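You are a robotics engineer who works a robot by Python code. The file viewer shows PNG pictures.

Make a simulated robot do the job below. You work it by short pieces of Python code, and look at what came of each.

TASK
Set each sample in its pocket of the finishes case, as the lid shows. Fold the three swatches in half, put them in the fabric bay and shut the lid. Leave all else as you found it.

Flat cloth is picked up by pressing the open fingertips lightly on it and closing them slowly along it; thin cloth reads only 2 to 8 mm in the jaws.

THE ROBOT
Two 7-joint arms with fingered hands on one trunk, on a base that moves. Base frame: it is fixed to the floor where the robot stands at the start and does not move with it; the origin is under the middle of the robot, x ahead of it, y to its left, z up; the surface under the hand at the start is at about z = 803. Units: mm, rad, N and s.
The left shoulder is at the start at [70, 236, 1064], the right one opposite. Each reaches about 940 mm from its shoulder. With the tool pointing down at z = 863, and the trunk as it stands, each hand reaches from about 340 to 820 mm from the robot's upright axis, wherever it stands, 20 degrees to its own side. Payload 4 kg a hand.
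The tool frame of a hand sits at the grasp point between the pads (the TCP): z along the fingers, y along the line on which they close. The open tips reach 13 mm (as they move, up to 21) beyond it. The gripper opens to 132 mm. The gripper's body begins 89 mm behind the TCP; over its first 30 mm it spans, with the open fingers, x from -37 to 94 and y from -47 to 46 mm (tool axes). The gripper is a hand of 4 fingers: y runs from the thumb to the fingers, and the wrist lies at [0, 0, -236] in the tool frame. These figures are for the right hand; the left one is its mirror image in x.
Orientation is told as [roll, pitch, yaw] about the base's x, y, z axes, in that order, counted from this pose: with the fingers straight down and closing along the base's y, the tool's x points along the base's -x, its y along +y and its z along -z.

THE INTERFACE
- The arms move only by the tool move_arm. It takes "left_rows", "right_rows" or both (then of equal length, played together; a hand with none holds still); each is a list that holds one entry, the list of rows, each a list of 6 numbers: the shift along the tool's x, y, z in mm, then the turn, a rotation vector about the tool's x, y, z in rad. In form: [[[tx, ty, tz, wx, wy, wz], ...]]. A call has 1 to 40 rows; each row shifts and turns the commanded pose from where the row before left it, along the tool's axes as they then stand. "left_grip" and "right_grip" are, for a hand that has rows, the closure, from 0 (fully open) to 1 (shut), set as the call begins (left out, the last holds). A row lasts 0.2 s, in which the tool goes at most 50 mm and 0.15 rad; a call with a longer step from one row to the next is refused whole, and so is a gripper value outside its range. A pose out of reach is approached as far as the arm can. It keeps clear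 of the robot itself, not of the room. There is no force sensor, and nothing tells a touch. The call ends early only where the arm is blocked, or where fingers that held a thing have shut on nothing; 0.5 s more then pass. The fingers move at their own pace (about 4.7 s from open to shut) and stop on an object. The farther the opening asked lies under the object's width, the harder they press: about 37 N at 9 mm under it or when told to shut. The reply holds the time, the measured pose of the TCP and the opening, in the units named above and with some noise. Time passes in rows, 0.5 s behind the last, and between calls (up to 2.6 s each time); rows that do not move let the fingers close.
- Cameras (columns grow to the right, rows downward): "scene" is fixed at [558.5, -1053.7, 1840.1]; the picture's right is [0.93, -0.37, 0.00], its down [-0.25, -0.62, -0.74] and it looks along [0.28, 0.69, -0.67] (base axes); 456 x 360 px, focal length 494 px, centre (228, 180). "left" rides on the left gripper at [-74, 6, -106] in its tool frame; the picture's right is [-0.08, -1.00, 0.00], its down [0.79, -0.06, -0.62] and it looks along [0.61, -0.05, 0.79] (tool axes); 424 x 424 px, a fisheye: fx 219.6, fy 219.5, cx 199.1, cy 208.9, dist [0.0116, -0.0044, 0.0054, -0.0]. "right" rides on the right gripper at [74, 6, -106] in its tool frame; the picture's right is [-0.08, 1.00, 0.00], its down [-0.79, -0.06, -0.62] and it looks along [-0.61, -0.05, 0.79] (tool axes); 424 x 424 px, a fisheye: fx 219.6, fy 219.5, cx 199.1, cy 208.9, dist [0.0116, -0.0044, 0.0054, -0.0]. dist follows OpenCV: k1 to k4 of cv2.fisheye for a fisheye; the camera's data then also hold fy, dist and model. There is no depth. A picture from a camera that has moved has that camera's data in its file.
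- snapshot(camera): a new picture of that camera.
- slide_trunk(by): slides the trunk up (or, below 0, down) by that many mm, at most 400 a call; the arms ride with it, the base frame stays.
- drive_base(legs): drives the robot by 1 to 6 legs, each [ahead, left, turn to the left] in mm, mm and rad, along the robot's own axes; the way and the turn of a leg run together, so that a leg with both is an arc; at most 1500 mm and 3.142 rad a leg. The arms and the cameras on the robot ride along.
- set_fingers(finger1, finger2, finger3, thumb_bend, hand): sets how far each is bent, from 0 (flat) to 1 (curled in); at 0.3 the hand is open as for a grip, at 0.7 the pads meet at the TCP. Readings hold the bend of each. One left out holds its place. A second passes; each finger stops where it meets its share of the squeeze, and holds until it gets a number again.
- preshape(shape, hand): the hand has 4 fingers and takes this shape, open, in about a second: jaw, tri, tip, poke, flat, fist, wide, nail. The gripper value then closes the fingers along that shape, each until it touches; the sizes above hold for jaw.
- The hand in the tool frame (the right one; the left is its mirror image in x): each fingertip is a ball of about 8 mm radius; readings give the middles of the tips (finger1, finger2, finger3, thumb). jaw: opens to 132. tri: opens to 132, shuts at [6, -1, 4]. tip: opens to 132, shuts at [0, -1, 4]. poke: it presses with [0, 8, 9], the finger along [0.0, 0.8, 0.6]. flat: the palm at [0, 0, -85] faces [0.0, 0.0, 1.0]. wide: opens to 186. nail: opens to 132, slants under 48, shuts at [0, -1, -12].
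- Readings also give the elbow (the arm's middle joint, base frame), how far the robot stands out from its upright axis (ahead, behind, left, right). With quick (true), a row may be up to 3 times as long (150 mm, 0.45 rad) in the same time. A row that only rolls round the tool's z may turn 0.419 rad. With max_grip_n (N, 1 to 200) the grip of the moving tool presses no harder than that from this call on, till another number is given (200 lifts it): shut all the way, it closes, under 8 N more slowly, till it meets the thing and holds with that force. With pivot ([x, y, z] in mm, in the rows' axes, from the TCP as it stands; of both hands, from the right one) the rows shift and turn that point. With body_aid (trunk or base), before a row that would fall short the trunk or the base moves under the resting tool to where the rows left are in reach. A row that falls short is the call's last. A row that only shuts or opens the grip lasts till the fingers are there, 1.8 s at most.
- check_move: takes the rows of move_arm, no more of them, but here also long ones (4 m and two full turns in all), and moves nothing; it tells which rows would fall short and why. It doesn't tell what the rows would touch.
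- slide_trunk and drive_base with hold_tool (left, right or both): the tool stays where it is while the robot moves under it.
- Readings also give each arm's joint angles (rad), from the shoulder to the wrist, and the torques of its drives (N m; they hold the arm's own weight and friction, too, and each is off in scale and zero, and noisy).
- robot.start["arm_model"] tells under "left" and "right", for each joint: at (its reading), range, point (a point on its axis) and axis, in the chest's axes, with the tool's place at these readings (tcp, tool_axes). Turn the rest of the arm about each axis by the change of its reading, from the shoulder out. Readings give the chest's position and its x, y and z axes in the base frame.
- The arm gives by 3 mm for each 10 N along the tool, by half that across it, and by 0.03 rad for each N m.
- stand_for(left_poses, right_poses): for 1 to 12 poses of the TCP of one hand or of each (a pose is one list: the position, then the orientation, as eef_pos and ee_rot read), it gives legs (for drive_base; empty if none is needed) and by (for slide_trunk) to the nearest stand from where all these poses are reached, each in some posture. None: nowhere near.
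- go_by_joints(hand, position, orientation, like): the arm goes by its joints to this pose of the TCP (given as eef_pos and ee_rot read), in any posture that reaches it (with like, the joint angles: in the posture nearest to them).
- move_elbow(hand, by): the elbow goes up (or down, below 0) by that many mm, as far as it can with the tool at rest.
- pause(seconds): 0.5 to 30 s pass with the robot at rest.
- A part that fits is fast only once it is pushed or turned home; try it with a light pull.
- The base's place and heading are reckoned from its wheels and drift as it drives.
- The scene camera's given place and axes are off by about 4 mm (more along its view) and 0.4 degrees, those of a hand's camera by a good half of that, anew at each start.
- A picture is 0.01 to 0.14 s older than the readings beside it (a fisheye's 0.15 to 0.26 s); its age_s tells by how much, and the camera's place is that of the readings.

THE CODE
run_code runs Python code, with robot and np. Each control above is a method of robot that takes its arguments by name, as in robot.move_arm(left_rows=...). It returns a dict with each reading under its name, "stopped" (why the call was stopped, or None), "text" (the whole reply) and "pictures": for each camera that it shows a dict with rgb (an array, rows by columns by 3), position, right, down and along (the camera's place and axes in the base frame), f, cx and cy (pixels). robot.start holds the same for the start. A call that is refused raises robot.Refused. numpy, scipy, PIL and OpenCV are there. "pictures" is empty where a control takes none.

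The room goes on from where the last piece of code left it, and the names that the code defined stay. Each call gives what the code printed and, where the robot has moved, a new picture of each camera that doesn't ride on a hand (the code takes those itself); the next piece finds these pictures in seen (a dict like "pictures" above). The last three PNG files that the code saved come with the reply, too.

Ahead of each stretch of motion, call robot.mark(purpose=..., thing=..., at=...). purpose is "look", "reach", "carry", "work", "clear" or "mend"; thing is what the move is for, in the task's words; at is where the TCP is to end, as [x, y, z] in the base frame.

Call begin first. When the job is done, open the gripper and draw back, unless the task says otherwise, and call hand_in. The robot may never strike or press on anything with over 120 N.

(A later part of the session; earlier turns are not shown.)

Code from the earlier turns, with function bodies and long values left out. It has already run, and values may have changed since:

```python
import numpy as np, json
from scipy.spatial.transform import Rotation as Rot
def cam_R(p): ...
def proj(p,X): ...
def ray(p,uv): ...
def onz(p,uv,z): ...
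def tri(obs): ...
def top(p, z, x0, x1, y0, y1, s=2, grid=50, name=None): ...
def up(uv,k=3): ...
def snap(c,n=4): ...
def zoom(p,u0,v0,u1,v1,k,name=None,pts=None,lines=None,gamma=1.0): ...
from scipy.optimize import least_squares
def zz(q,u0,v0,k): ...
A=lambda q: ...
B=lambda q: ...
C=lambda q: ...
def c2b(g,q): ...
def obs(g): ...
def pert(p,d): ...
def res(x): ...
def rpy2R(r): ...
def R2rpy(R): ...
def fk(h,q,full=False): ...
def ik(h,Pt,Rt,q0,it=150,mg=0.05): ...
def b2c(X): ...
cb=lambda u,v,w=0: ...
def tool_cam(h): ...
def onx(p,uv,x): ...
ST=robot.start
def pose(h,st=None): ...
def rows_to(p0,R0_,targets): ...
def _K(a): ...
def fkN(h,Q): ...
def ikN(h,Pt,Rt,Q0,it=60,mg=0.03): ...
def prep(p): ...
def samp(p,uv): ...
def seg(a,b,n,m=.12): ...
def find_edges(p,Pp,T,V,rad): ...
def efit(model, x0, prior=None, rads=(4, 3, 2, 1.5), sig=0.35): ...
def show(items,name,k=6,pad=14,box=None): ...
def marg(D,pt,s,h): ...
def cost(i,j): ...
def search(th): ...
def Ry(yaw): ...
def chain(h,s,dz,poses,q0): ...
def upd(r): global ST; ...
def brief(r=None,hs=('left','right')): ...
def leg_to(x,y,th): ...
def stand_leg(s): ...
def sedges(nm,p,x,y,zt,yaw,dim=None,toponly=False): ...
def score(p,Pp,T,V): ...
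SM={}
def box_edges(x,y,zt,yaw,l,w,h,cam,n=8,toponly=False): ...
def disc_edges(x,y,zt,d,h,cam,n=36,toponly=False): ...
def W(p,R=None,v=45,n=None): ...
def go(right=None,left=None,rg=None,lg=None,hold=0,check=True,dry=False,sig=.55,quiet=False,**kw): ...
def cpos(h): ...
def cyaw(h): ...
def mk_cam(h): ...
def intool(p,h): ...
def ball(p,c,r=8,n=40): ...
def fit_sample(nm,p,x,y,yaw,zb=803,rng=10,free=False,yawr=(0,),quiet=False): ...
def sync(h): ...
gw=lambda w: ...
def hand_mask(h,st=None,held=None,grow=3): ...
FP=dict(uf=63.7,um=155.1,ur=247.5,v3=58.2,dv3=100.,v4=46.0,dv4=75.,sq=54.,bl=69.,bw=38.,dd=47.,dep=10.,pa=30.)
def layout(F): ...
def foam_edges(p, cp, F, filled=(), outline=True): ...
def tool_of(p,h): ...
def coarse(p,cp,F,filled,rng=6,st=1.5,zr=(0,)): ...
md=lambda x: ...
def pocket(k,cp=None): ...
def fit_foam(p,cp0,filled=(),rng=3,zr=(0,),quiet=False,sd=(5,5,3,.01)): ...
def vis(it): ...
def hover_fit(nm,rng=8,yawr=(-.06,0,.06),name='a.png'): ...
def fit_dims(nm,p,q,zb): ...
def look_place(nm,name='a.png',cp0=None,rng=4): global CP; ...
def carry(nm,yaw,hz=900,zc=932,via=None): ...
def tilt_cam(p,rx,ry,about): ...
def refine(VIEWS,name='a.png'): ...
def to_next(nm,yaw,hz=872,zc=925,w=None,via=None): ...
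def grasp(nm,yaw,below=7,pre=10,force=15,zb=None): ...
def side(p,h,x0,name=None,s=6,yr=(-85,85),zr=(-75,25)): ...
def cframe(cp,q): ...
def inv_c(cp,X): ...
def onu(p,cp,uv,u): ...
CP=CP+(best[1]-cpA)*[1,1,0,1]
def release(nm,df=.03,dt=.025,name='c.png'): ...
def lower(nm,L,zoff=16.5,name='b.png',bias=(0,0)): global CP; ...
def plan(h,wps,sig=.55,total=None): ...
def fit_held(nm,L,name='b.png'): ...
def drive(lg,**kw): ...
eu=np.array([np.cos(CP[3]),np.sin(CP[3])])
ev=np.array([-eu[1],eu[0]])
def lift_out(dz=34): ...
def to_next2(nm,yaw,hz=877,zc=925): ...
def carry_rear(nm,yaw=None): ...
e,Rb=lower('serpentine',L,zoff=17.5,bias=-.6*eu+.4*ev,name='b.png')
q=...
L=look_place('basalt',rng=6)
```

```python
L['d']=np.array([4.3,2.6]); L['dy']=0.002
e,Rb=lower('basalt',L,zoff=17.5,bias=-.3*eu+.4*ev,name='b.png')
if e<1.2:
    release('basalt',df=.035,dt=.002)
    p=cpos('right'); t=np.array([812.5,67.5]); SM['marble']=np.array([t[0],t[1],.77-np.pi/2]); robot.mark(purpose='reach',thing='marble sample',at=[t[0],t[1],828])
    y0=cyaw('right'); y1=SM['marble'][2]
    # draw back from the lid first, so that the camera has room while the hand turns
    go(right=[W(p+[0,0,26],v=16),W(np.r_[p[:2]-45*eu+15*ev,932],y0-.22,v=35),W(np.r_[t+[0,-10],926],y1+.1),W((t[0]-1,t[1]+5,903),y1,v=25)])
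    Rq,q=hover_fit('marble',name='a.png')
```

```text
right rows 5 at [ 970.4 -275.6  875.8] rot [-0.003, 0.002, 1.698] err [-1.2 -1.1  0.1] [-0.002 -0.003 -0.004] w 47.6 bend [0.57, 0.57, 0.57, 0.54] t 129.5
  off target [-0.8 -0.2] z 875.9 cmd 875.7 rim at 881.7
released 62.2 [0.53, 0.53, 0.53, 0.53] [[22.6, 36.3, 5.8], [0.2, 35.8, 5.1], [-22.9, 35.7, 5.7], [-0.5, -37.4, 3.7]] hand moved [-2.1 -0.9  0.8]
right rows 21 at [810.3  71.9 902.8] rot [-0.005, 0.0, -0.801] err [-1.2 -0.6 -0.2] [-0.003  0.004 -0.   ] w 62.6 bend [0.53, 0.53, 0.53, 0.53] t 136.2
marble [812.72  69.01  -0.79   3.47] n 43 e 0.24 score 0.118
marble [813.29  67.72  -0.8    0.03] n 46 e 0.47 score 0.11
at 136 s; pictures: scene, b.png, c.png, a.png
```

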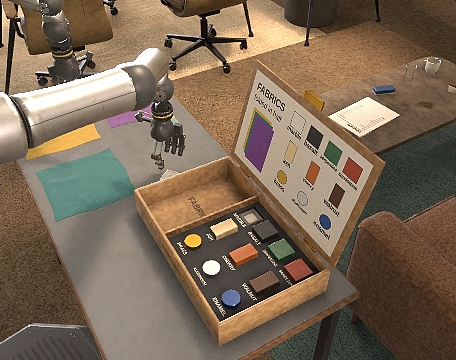

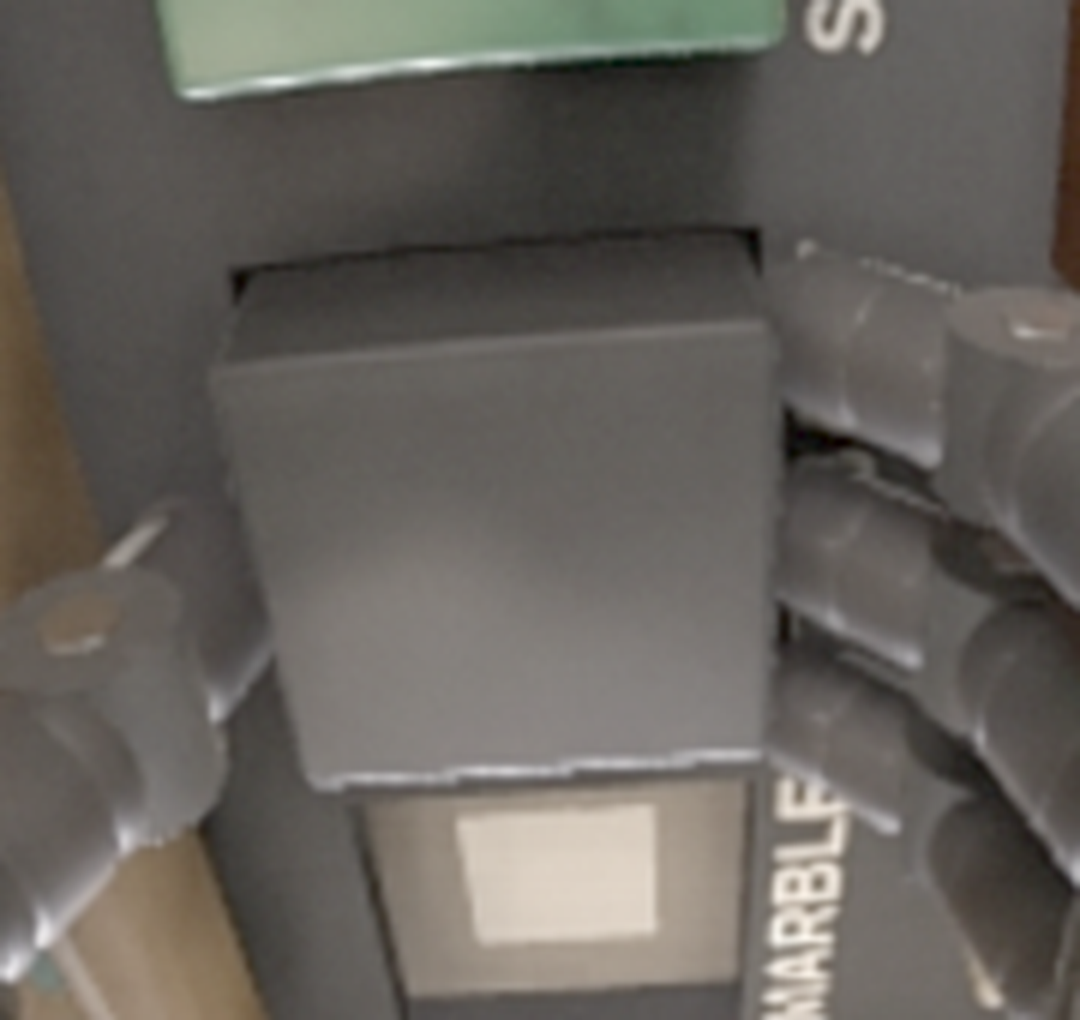

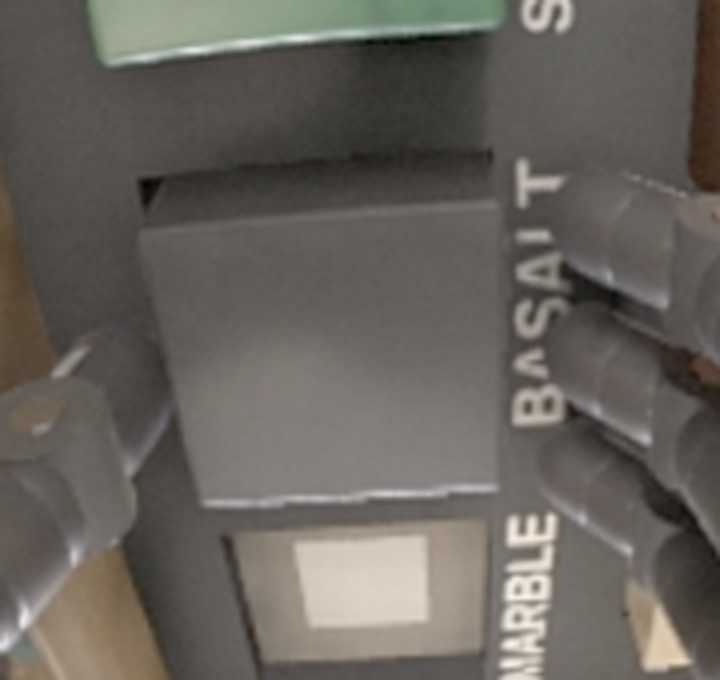

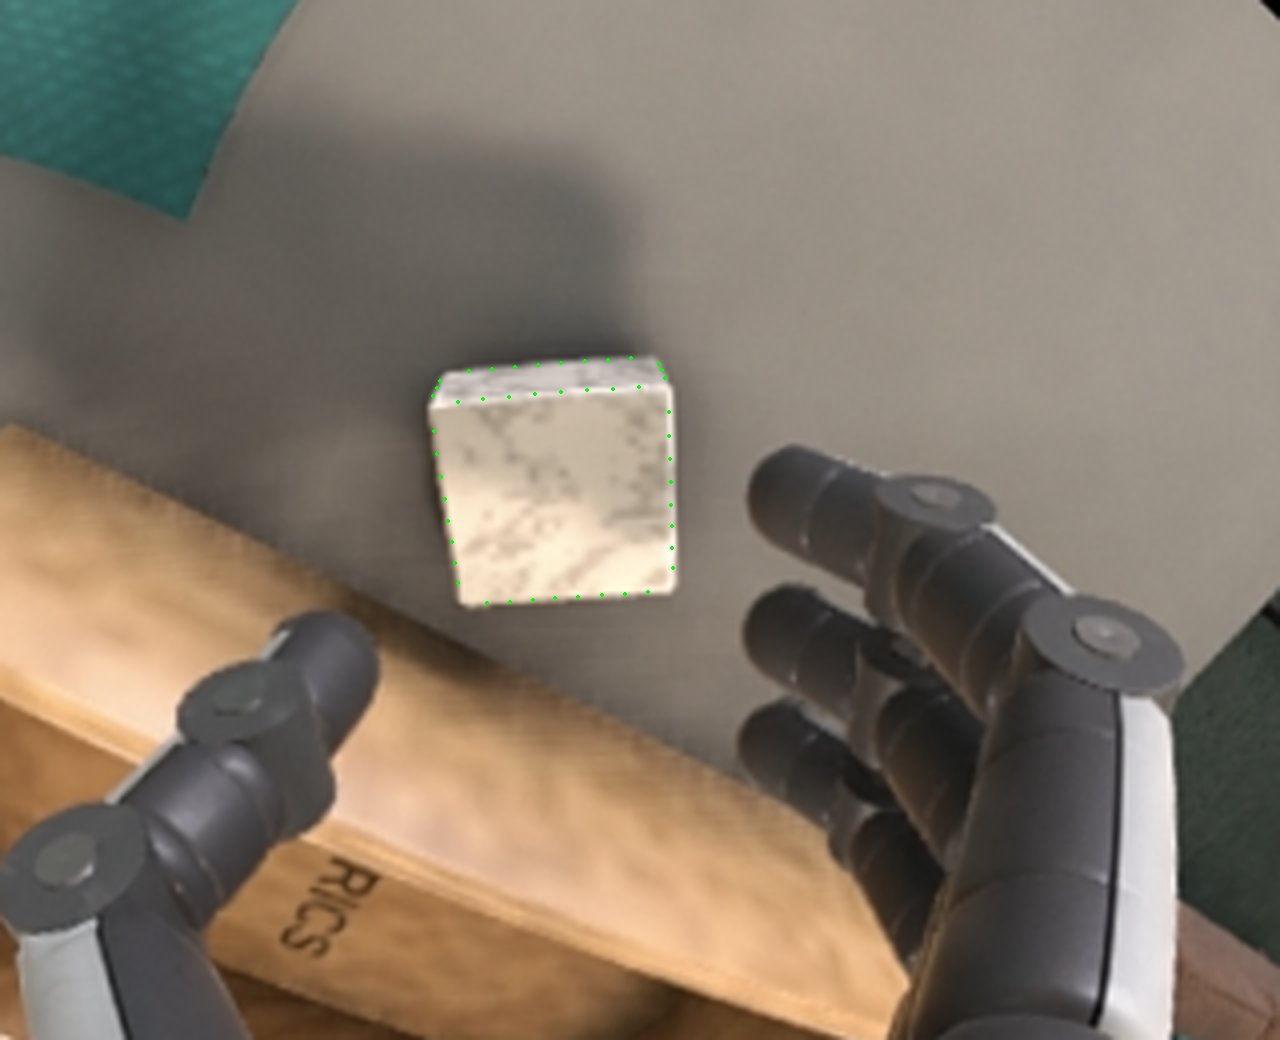

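```python
w0=onz(Rq,zz((15,427),60,30,4),806); w1=onz(Rq,zz((740,780),60,30,4),806); n_=np.cross([0,0,1.],w1-w0); n_/=np.linalg.norm(n_)
c_=np.array([813,68.3,806]); Rm=Ry(-.795); gap=(c_-w0)@n_; need=-(Rm@[0,-55,0])@n_+11; print('wall gap',round(gap,1),'thumb needs',round(need,1))
if gap-need>5:
    SM['marble']=np.array([813,68.3,-.795])
    grasp('marble',-.795,below=7,pre=11,zb=806)
    p=cpos('right'); tg=pocket('marble'); robot.mark(purpose='carry',thing='marble sample',at=[tg[0],tg[1],877])
    h_=tg[:2]-7*eu-2*ev; d=h_-p[:2]; d/=np.linalg.norm(d); y1=CP[3]+np.pi/2-.005
    go(right=[W(p+[0,0,25],v=24),W(np.r_[p[:2]+[0,1],940],v=42),W(np.r_[h_-d*22-8*eu,932],y1-.12),W(np.r_[h_,906],y1,v=18)])
    zoom(snap('right'),40,0,400,310,4,'a.png')
```

```text
wall gap 59.9 thumb needs 43.4
right rows 6 at [812.4  68.4 826.9] rot [-0.005, 0.0, -0.801] err [-1.  -0.5 -1.1] [-0.003  0.004 -0.006] w 60.0 bend [0.52, 0.52, 0.52, 0.52] t 137.8
right rows 1 at [812.5  68.1 826.9] rot [-0.005, 0.0, -0.801] err [-0.9 -0.8 -1.1] [-0.003  0.004 -0.006] w 47.6 bend [0.56, 0.56, 0.56, 0.56] t 139.2
[[23.1, 32.8, 5.5], [-0.5, 32.3, 4.9], [-22.7, 32.0, 5.4], [0.3, -32.6, 2.7]]
right rows 23 at [ 956.3 -205.3  905.7] rot [0.0, 0.004, 1.698] err [-1.4 -1.  -0.3] [-0.004 -0.001 -0.002] w 47.2 bend [0.56, 0.56, 0.56, 0.56] t 144.8
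at 145 s; pictures: scene, a.png
```

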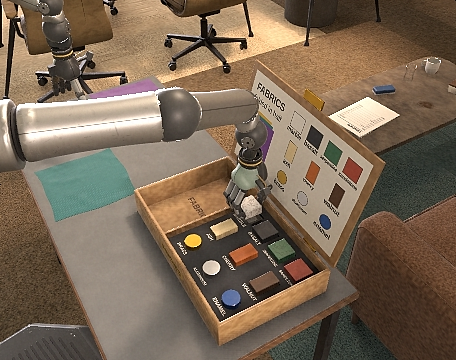

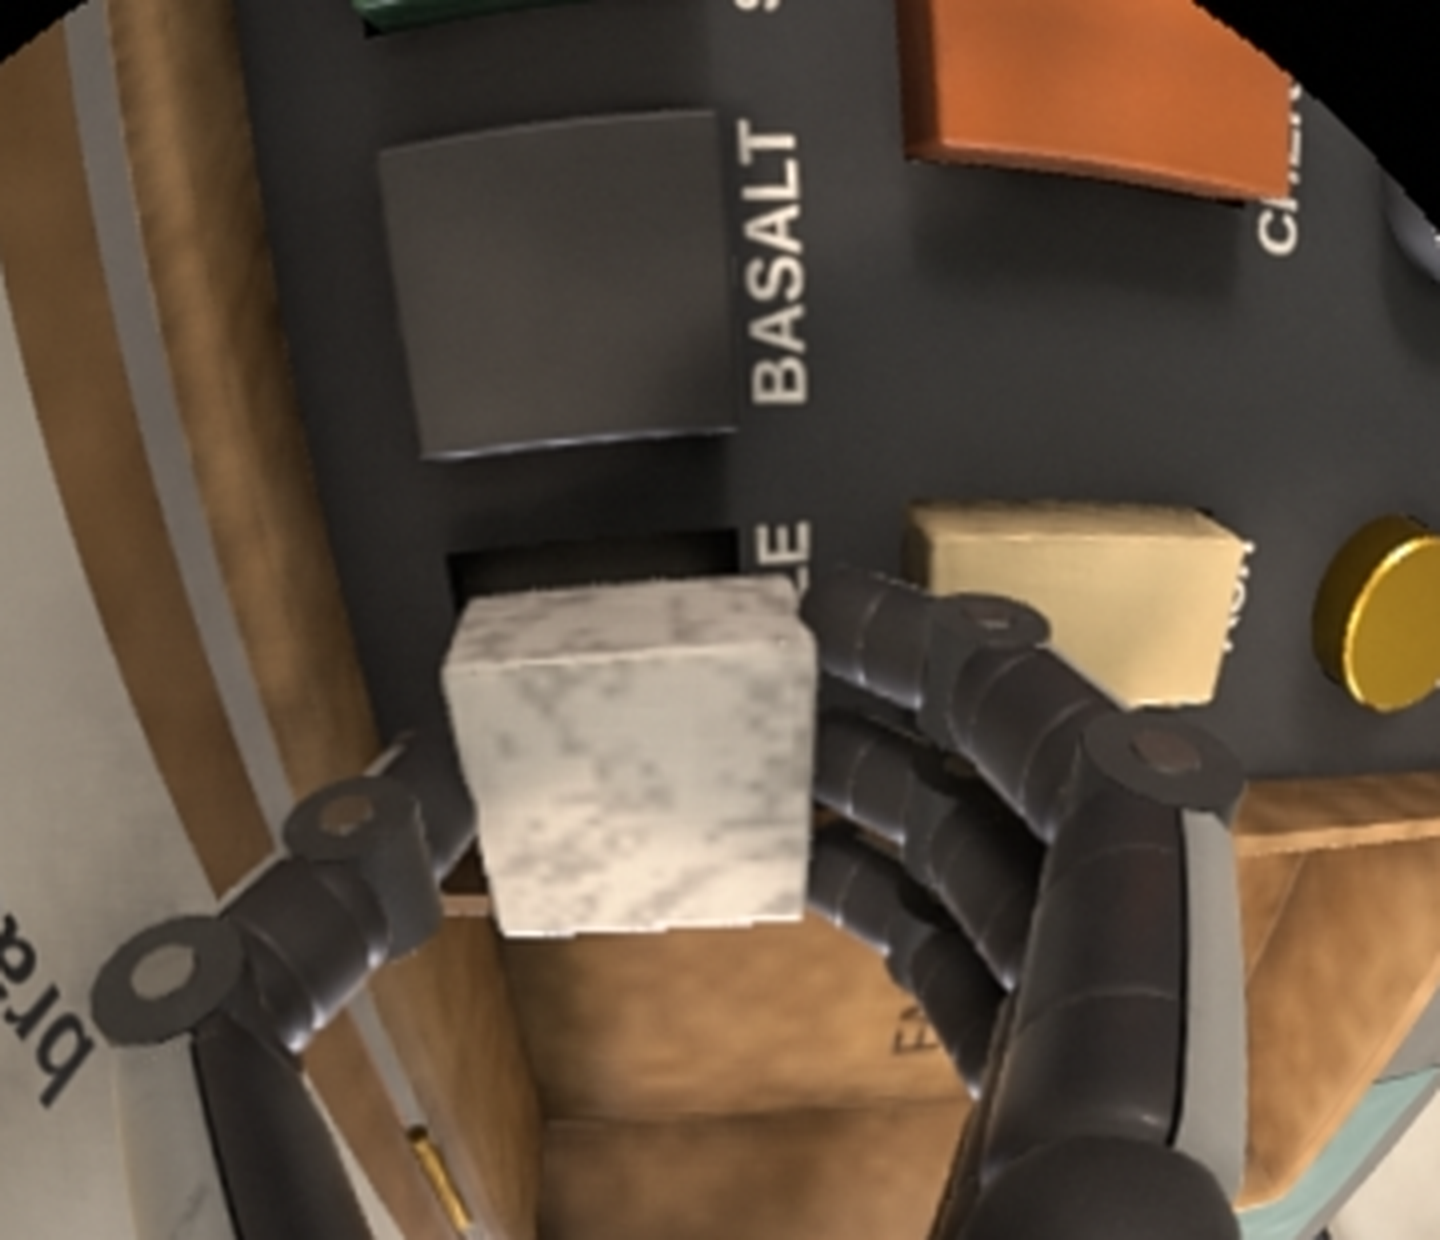

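```python
p=snap('right',6); tp,tR=tool_of(p,'right'); zf=858.0
def md(x):
    cp=np.array([x[0],x[1],x[2],x[3]]); u,v=layout(FP)['marble']; h=FP['sq']/2
    Ss=[seg((u-h,v-h,0),(u+h,v-h,0),14,.06),seg((u+h,v-h,0),(u+h,v-h+7,0),4,.25),seg((u-h,v-h,0),(u-h,v-h+6,0),4,.25),seg((296,160,0),(296,270,0),14,0),seg((70,308.5,0),(110,308.5,0),5,0)]
    Pp=np.concatenate([s[0] for s in Ss]); T=np.concatenate([s[1] for s in Ss]); c0=np.array([0,0,0,cp[3]])
    return [(p,cframe(cp,Pp),cframe(c0,T),np.ones(len(Pp),bool))]
c1=onz(p,zz((447,555),40,0,4),zf); c2=onz(p,zz((737,530),40,0,4),zf); print(np.round(c1,1),np.round(c2,1),np.linalg.norm(c1-c2))
x0=CP.copy(); x0[2]=zf; x0[3]=.131; x0[:2]+=(c1+c2)[:2]/2+27.1*ev-pocket('marble',x0)[:2]
x,n,e=efit(md,x0,prior=lambda x:(x-x0)/[3,3,.7,.005],rads=(2,1.5)); print(np.round(x,3),n,e,pocket('marble',x))
show(md(x),'a.png',k=4,box=(40,0,400,310))
L=dict(p=p,tp=tp,qh=np.array([tp[0],tp[1],R2rpy(tR)[2]]),cp=x,pk=pocket('marble',x))
fit_held('marble',L)
```

```text
[ 992.7 -222.9  858. ] [ 939.7 -229.7  858. ] 53.40023089656765
[ 753.167 -498.758  855.473    0.127] 37 0.22884440861469874 [ 962.8493249  -198.95529422  855.47278121]
held: in tool [-0.9  0.6 -2.9] dyaw -0.003 tilt [ 0.001 -0.001] 66 0.14
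  d [6.9 4.6] dy 0.001
at 145 s; pictures: a.png, b.png
```

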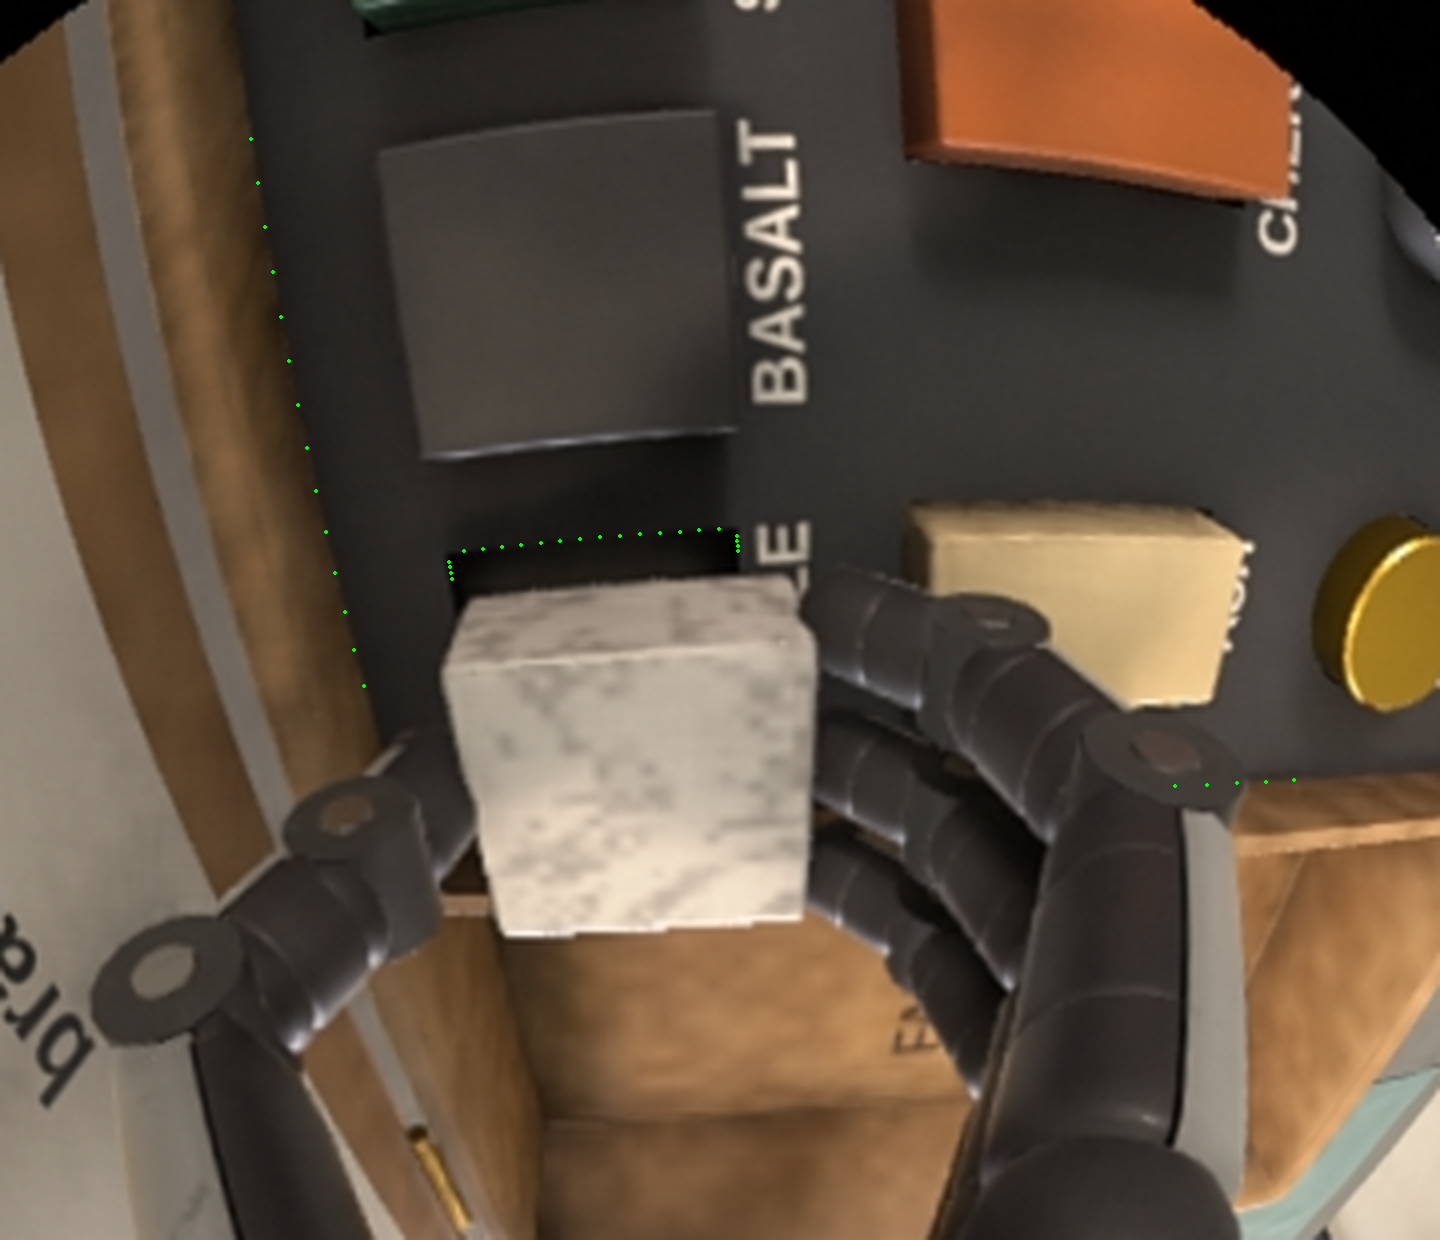

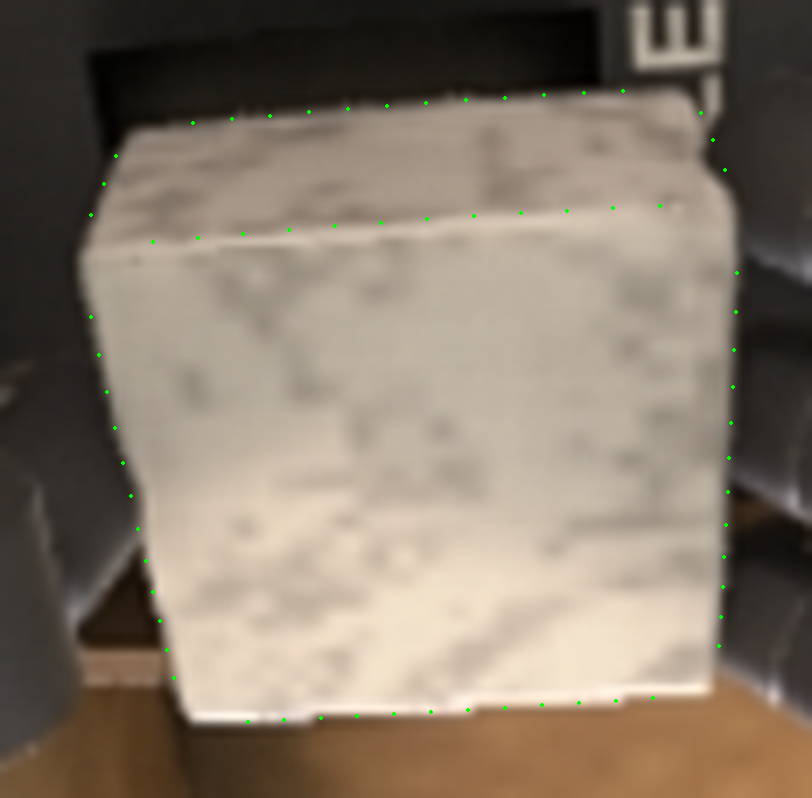

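```python
L['d']=np.array([6.9,4.1]); L['cp'][2]=857.2
e,Rb=lower('marble',L,zoff=17.5,bias=-.3*eu+.2*ev,name='b.png')
if e<1.2: release('marble',df=.035,dt=.005)
Lf=snap('left'); zoom(Lf,0,0,424,330,3,'a.png')
```

```text
right rows 5 at [ 963.1 -202.4  877.7] rot [-0.002, 0.002, 1.698] err [-1.  -2.4  3. ] [-0.002 -0.002 -0.003] w 47.2 bend [0.56, 0.56, 0.56, 0.56] t 146.3
  off target [-0.  -1.4] z 877.5 cmd 874.7 rim at 878.4
at 146 s; pictures: scene, b.png, a.png
```

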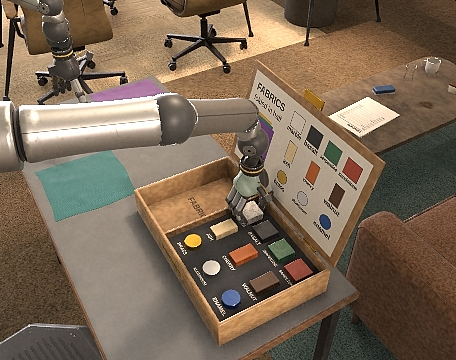

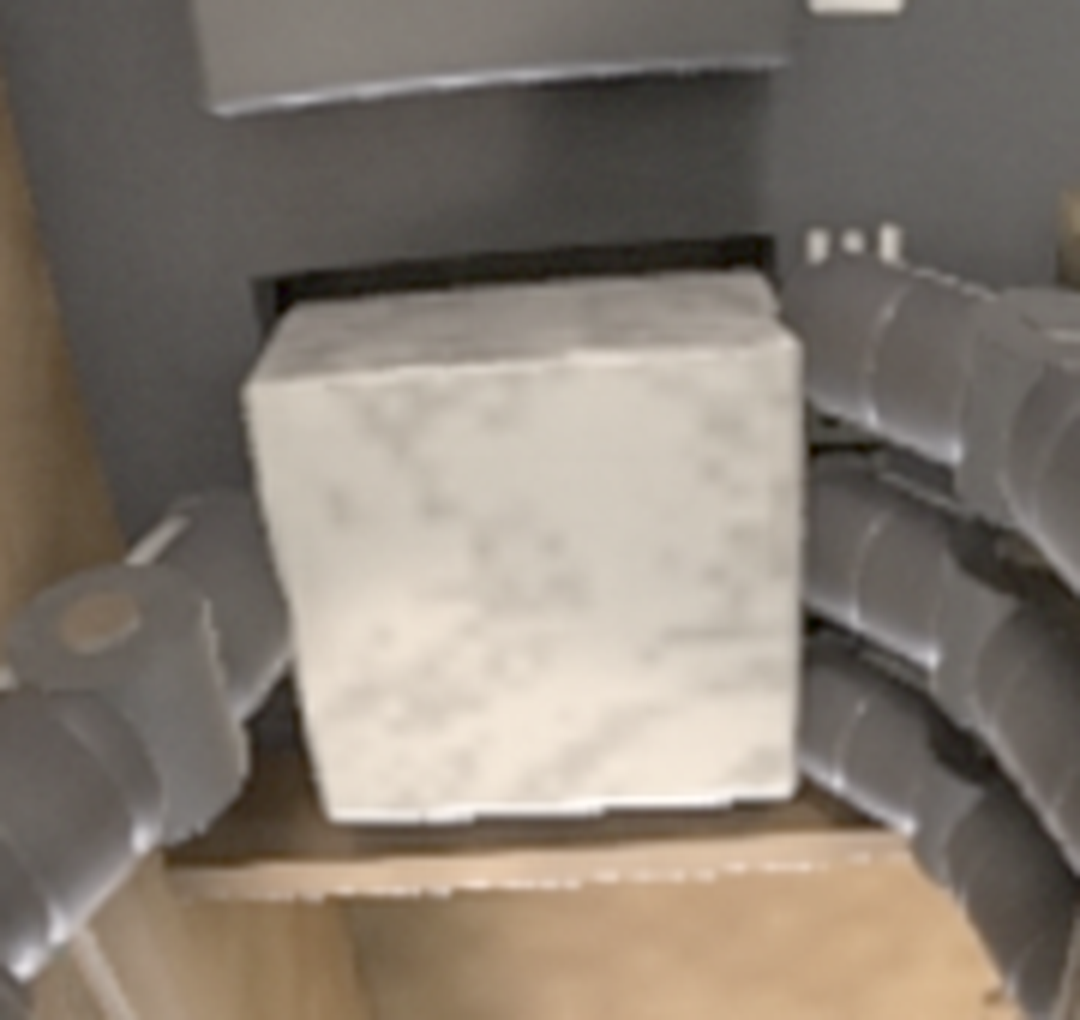

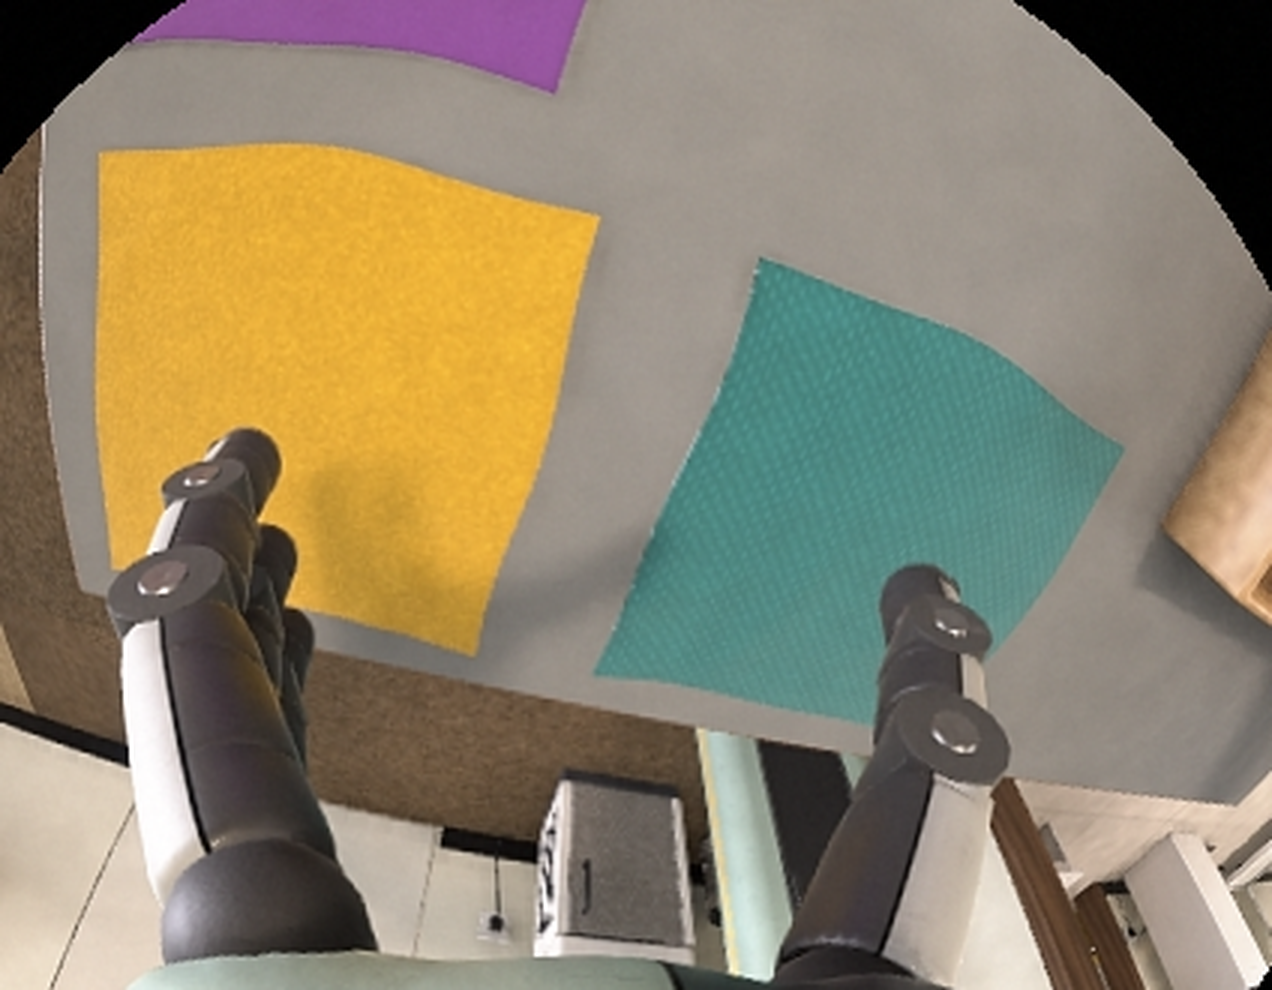

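```python
robot.mark(purpose='mend',thing='marble sample',at=[964.2,-204.3,875])
go(right=[W((964.6,-201.5,881.5),v=7),W((965.2,-203.2,881),n=1),W((965.2,-203.0,874.7),v=4)],sig=.3)
Rb=snap('right',3); zoom(Rb,110,100,290,270,6,'b.png',gamma=.55); print(tool_of(Rb,'right')[0])
```

```text
right rows 5 at [ 962.7 -205.6  875.4] rot [-0.002, 0.005, 1.696] err [-2.5 -2.6  0.7] [-0.005 -0.003 -0.005] w 47.2 bend [0.56, 0.56, 0.56, 0.56] t 147.8
[ 962.99230028 -204.91658717  875.18199859]
at 148 s; pictures: scene, b.png
```

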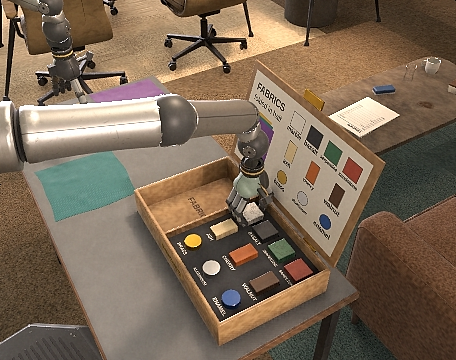

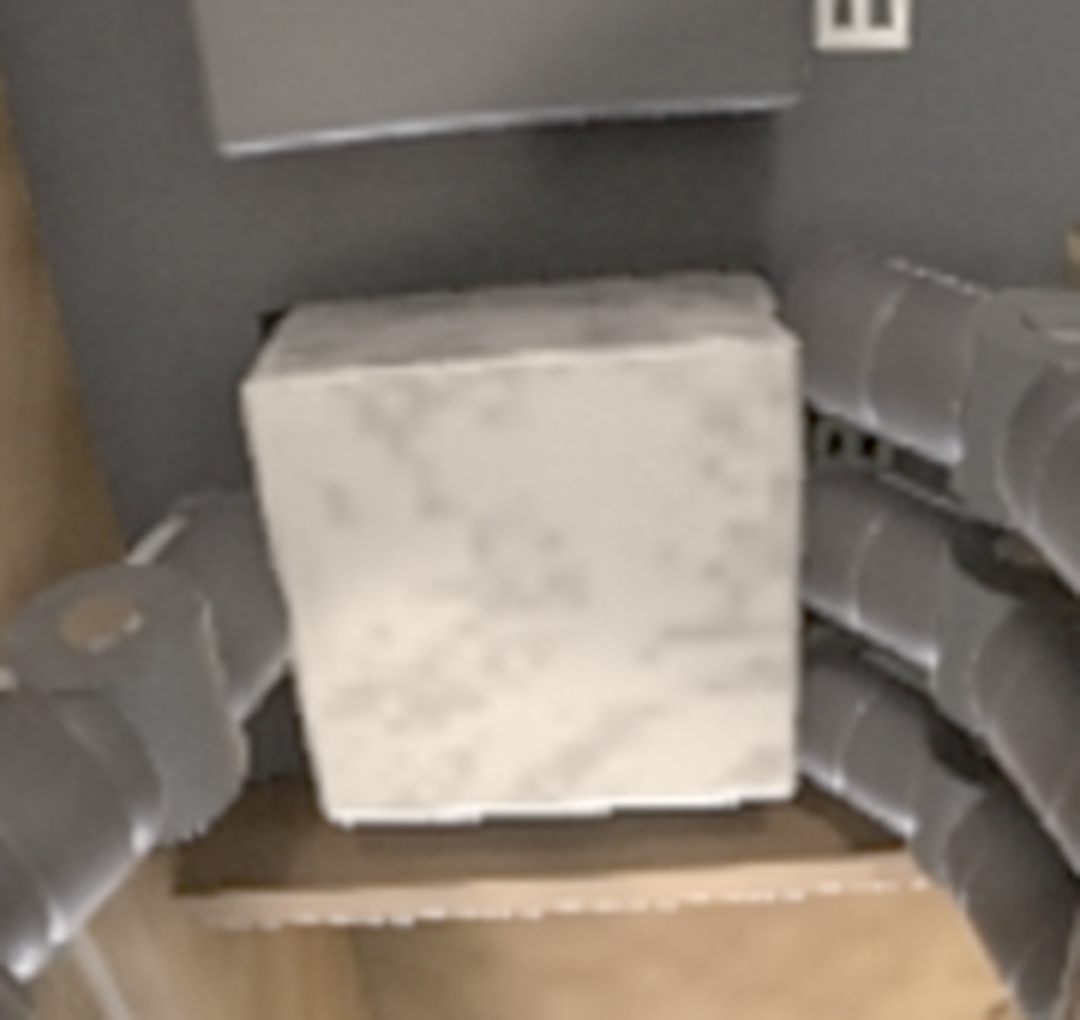

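```python
release('marble',df=.035,dt=.005,name='c.png')
Rb=snap('right',3); zoom(Rb,110,100,290,270,6,'c.png',gamma=.55)
```

```text
released 61.0 [0.52, 0.52, 0.54, 0.55] [[22.8, 37.1, 4.6], [-0.1, 37.4, 4.9], [-22.5, 33.6, 3.8], [-0.2, -36.1, 3.5]] hand moved [-4.2 -2.5  0.6]
at 149 s; pictures: scene, c.png
```

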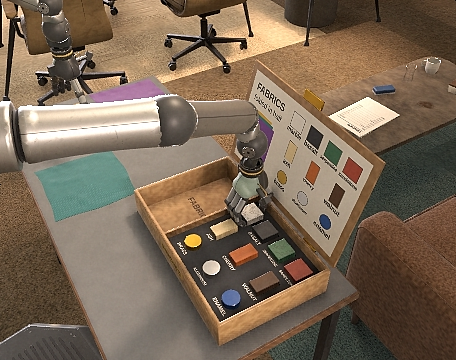

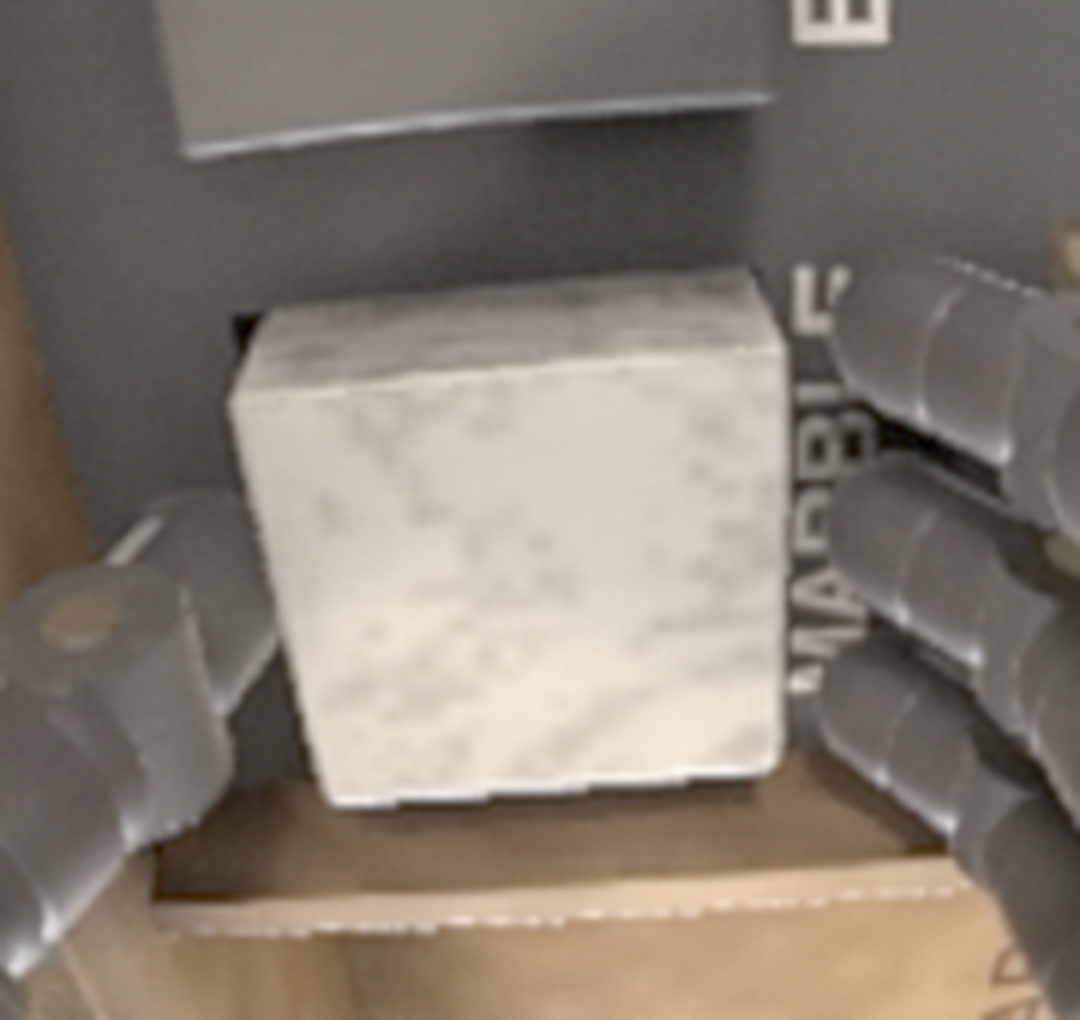

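```python
p=Rb; p['mask']=np.zeros((424,424),bool); tp,tR=tool_of(p,'right'); print(tp)
f6=lambda q:zz(q,110,100,6)
cs=[f6((230,402)),f6((787,346)),f6((778,768)),f6((328,809))]
def corners(x):
    R=Rot.from_rotvec([0,0,x[3]]).as_matrix()@Rot.from_rotvec([x[4],x[5],0]).as_matrix()
    return np.array([[25,-25,0],[-25,-25,0],[-25,25,0],[25,25,0],[25,-25,-24],[-25,-25,-24],[-25,25,-24],[25,25,-24]])@R.T+x[:3]
s=least_squares(lambda x:np.r_[(proj(p,corners(x)[:4])-cs).ravel(),(proj(p,corners(x)[4:6])-[f6((268,310)),f6((748,268))]).ravel()*.5],[962,-203,875,.13,-.15,0])
print(np.round(s.x,3),np.round(s.fun,1))
rimL=onz(p,f6((234,315)),857.5); print('rim corner',rimL)
cp=L['cp'].copy(); cp[2]=857.5; cp[:2]+=rimL[:2]-(pocket('marble',cp)[:2]+27.1*eu-27.1*ev)
print(np.round(inv_c(cp,corners(s.x))-np.r_[layout(FP)['marble'],0],1))
zoom(p,130,130,260,250,9,'a.png',gamma=.6,pts=list(corners(s.x)))
```

```text
[ 961.13169766 -204.53720351  875.1176884 ]
[ 961.387 -203.003  876.057    0.131    0.023   -0.041] [ 0.2 -0.1 -0.1  0.2  0.   0.3  0.1  0.1  0.1 -0.4 -0.6 -0.7]
rim corner [ 993.06012714 -224.88054275  857.5       ]
[[ 23.6 -26.3  19. ]
 [-26.4 -26.5  17. ]
 [-26.6  23.5  18.1]
 [ 23.3  23.7  20.1]
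 [ 24.5 -25.7  -5. ]
 [-25.4 -25.9  -7. ]
 [-25.7  24.1  -5.9]
 [ 24.3  24.3  -3.8]]
at 149 s; pictures: a.png
```

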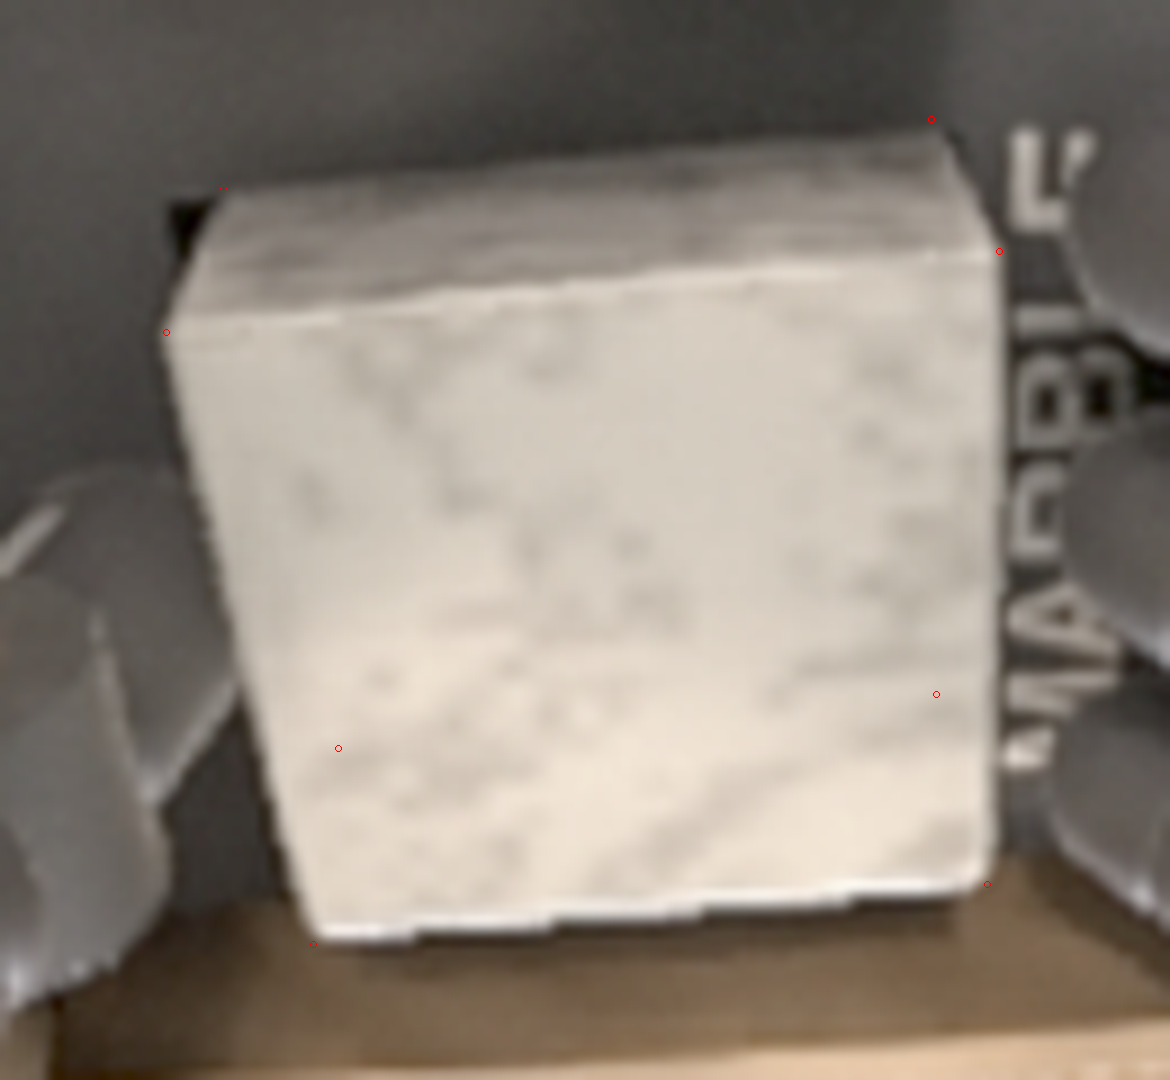

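```python
def fit6(p,x0,dim=(50,50,24),toponly=True,sd=(5,5,8,.05,.3,.3)):
    x0=np.array(x0,float)
    def md(x):
        it=box_edges(x[0],x[1],x[2],x[3],*dim,p['position'],n=14,toponly=False); V=it[2].copy()
        V&=np.tile([True]*14+[False]*14+[True]*3,4) if toponly else True
        R=Rot.from_rotvec([x[4],x[5],0]).as_matrix(); c=x[:3]
        return [(p,(it[0]-c)@R.T+c,it[1]@R.T,V)]
    x,n,e=efit(md,x0,prior=lambda x:(x-x0)/np.array(sd),rads=(4,3,2,1.5)); return x,n,e,md(x)
its=[]
for x0 in ([961.4,-203,876,.131,0,0],[961.4,-200,875,.131,-.15,0],[961.4,-200,872,.131,0,0]):
    x,n,e,it=fit6(p,x0); print(np.round(x,3),n,round(e,2),round(score(*it[0]),4)); its+=it
show(its[:2],'a.png',k=6,pad=10)
Ssn=snap('scene',6); zoom(Ssn,225,185,285,245,14,'b.png')
```

```text
[ 961.508 -203.599  876.609    0.13     0.034   -0.03 ] 62 0.13 0.12
[ 961.499 -203.581  876.58     0.13     0.035   -0.031] 62 0.17 0.12
[ 961.507 -203.584  876.589    0.13     0.034   -0.03 ] 62 0.13 0.12
at 149 s; pictures: a.png, b.png
```

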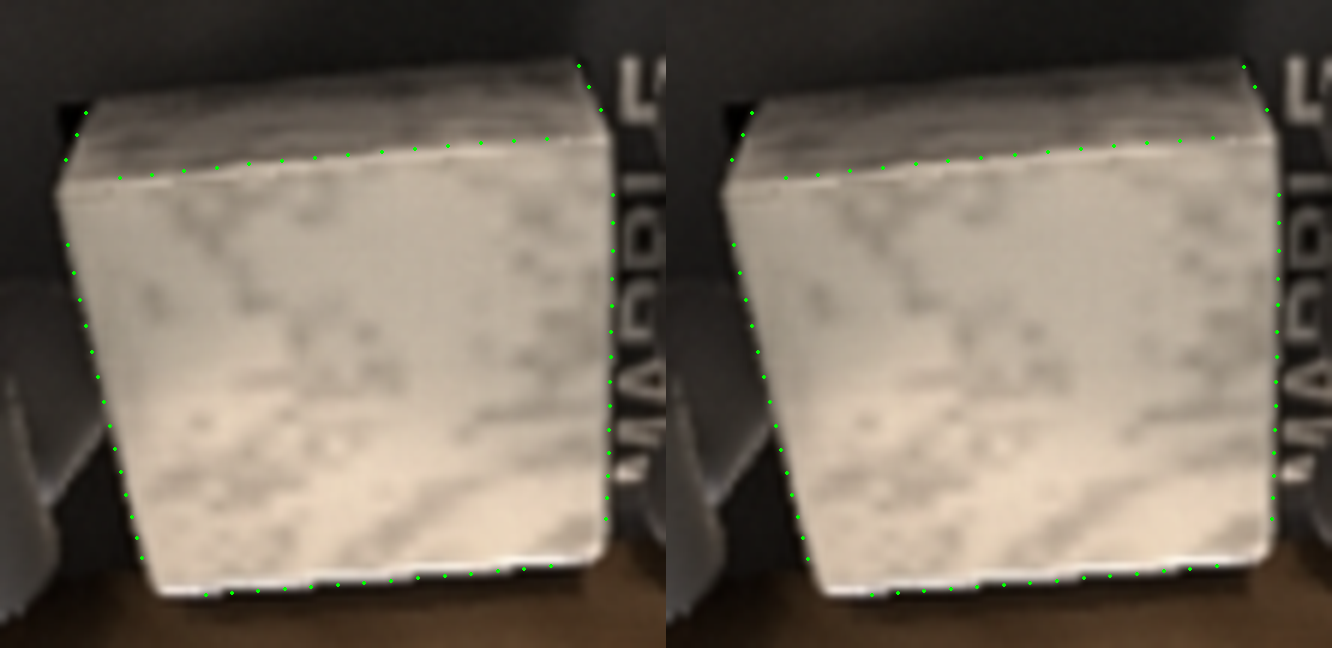

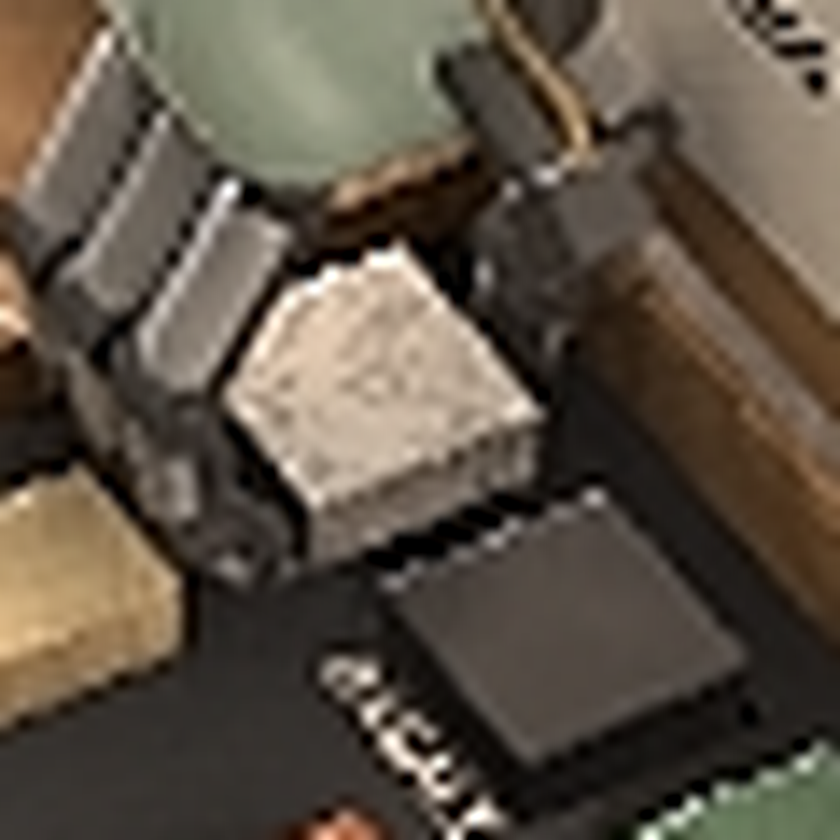

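```python
robot.mark(purpose='clear',thing='marble sample',at=[961,-204.5,876])
p_=cpos('right'); go(right=[W(p_+np.r_[-3.2*eu,0.5])],sig=0,check=False)
upd(robot.set_fingers(thumb_bend=0.525,finger3=0.52,hand='right')); print(ST['right_eef_pos'],ST['right_bend'],ST['right_fingertips'])
p=snap('right',3); p['mask']=np.zeros((424,424),bool)
x,n,e,it=fit6(p,[961.4,-203,874,.131,0,0]); print(np.round(x,3),n,round(e,2)); zoom(p,110,100,290,270,6,'c.png',gamma=.55)
```

```text
right rows 1 at [ 958.9 -205.2  875.2] rot [-0.003, 0.005, 1.693] err [-3.1 -1.8  0. ] [-0.005 -0.004 -0.008] w 63.6 bend [0.52, 0.52, 0.53, 0.54] t 149.7
[957.5, -204.2, 875.4] [0.53, 0.53, 0.51, 0.48] [[22.8, 37.1, 4.6], [0.1, 35.6, 4.6], [-22.7, 38.8, 6.0], [-0.4, -44.8, 4.9]]
[ 962.82  -200.194  873.483    0.121    0.073   -0.006] 45 0.14
at 151 s; pictures: scene, c.png
```

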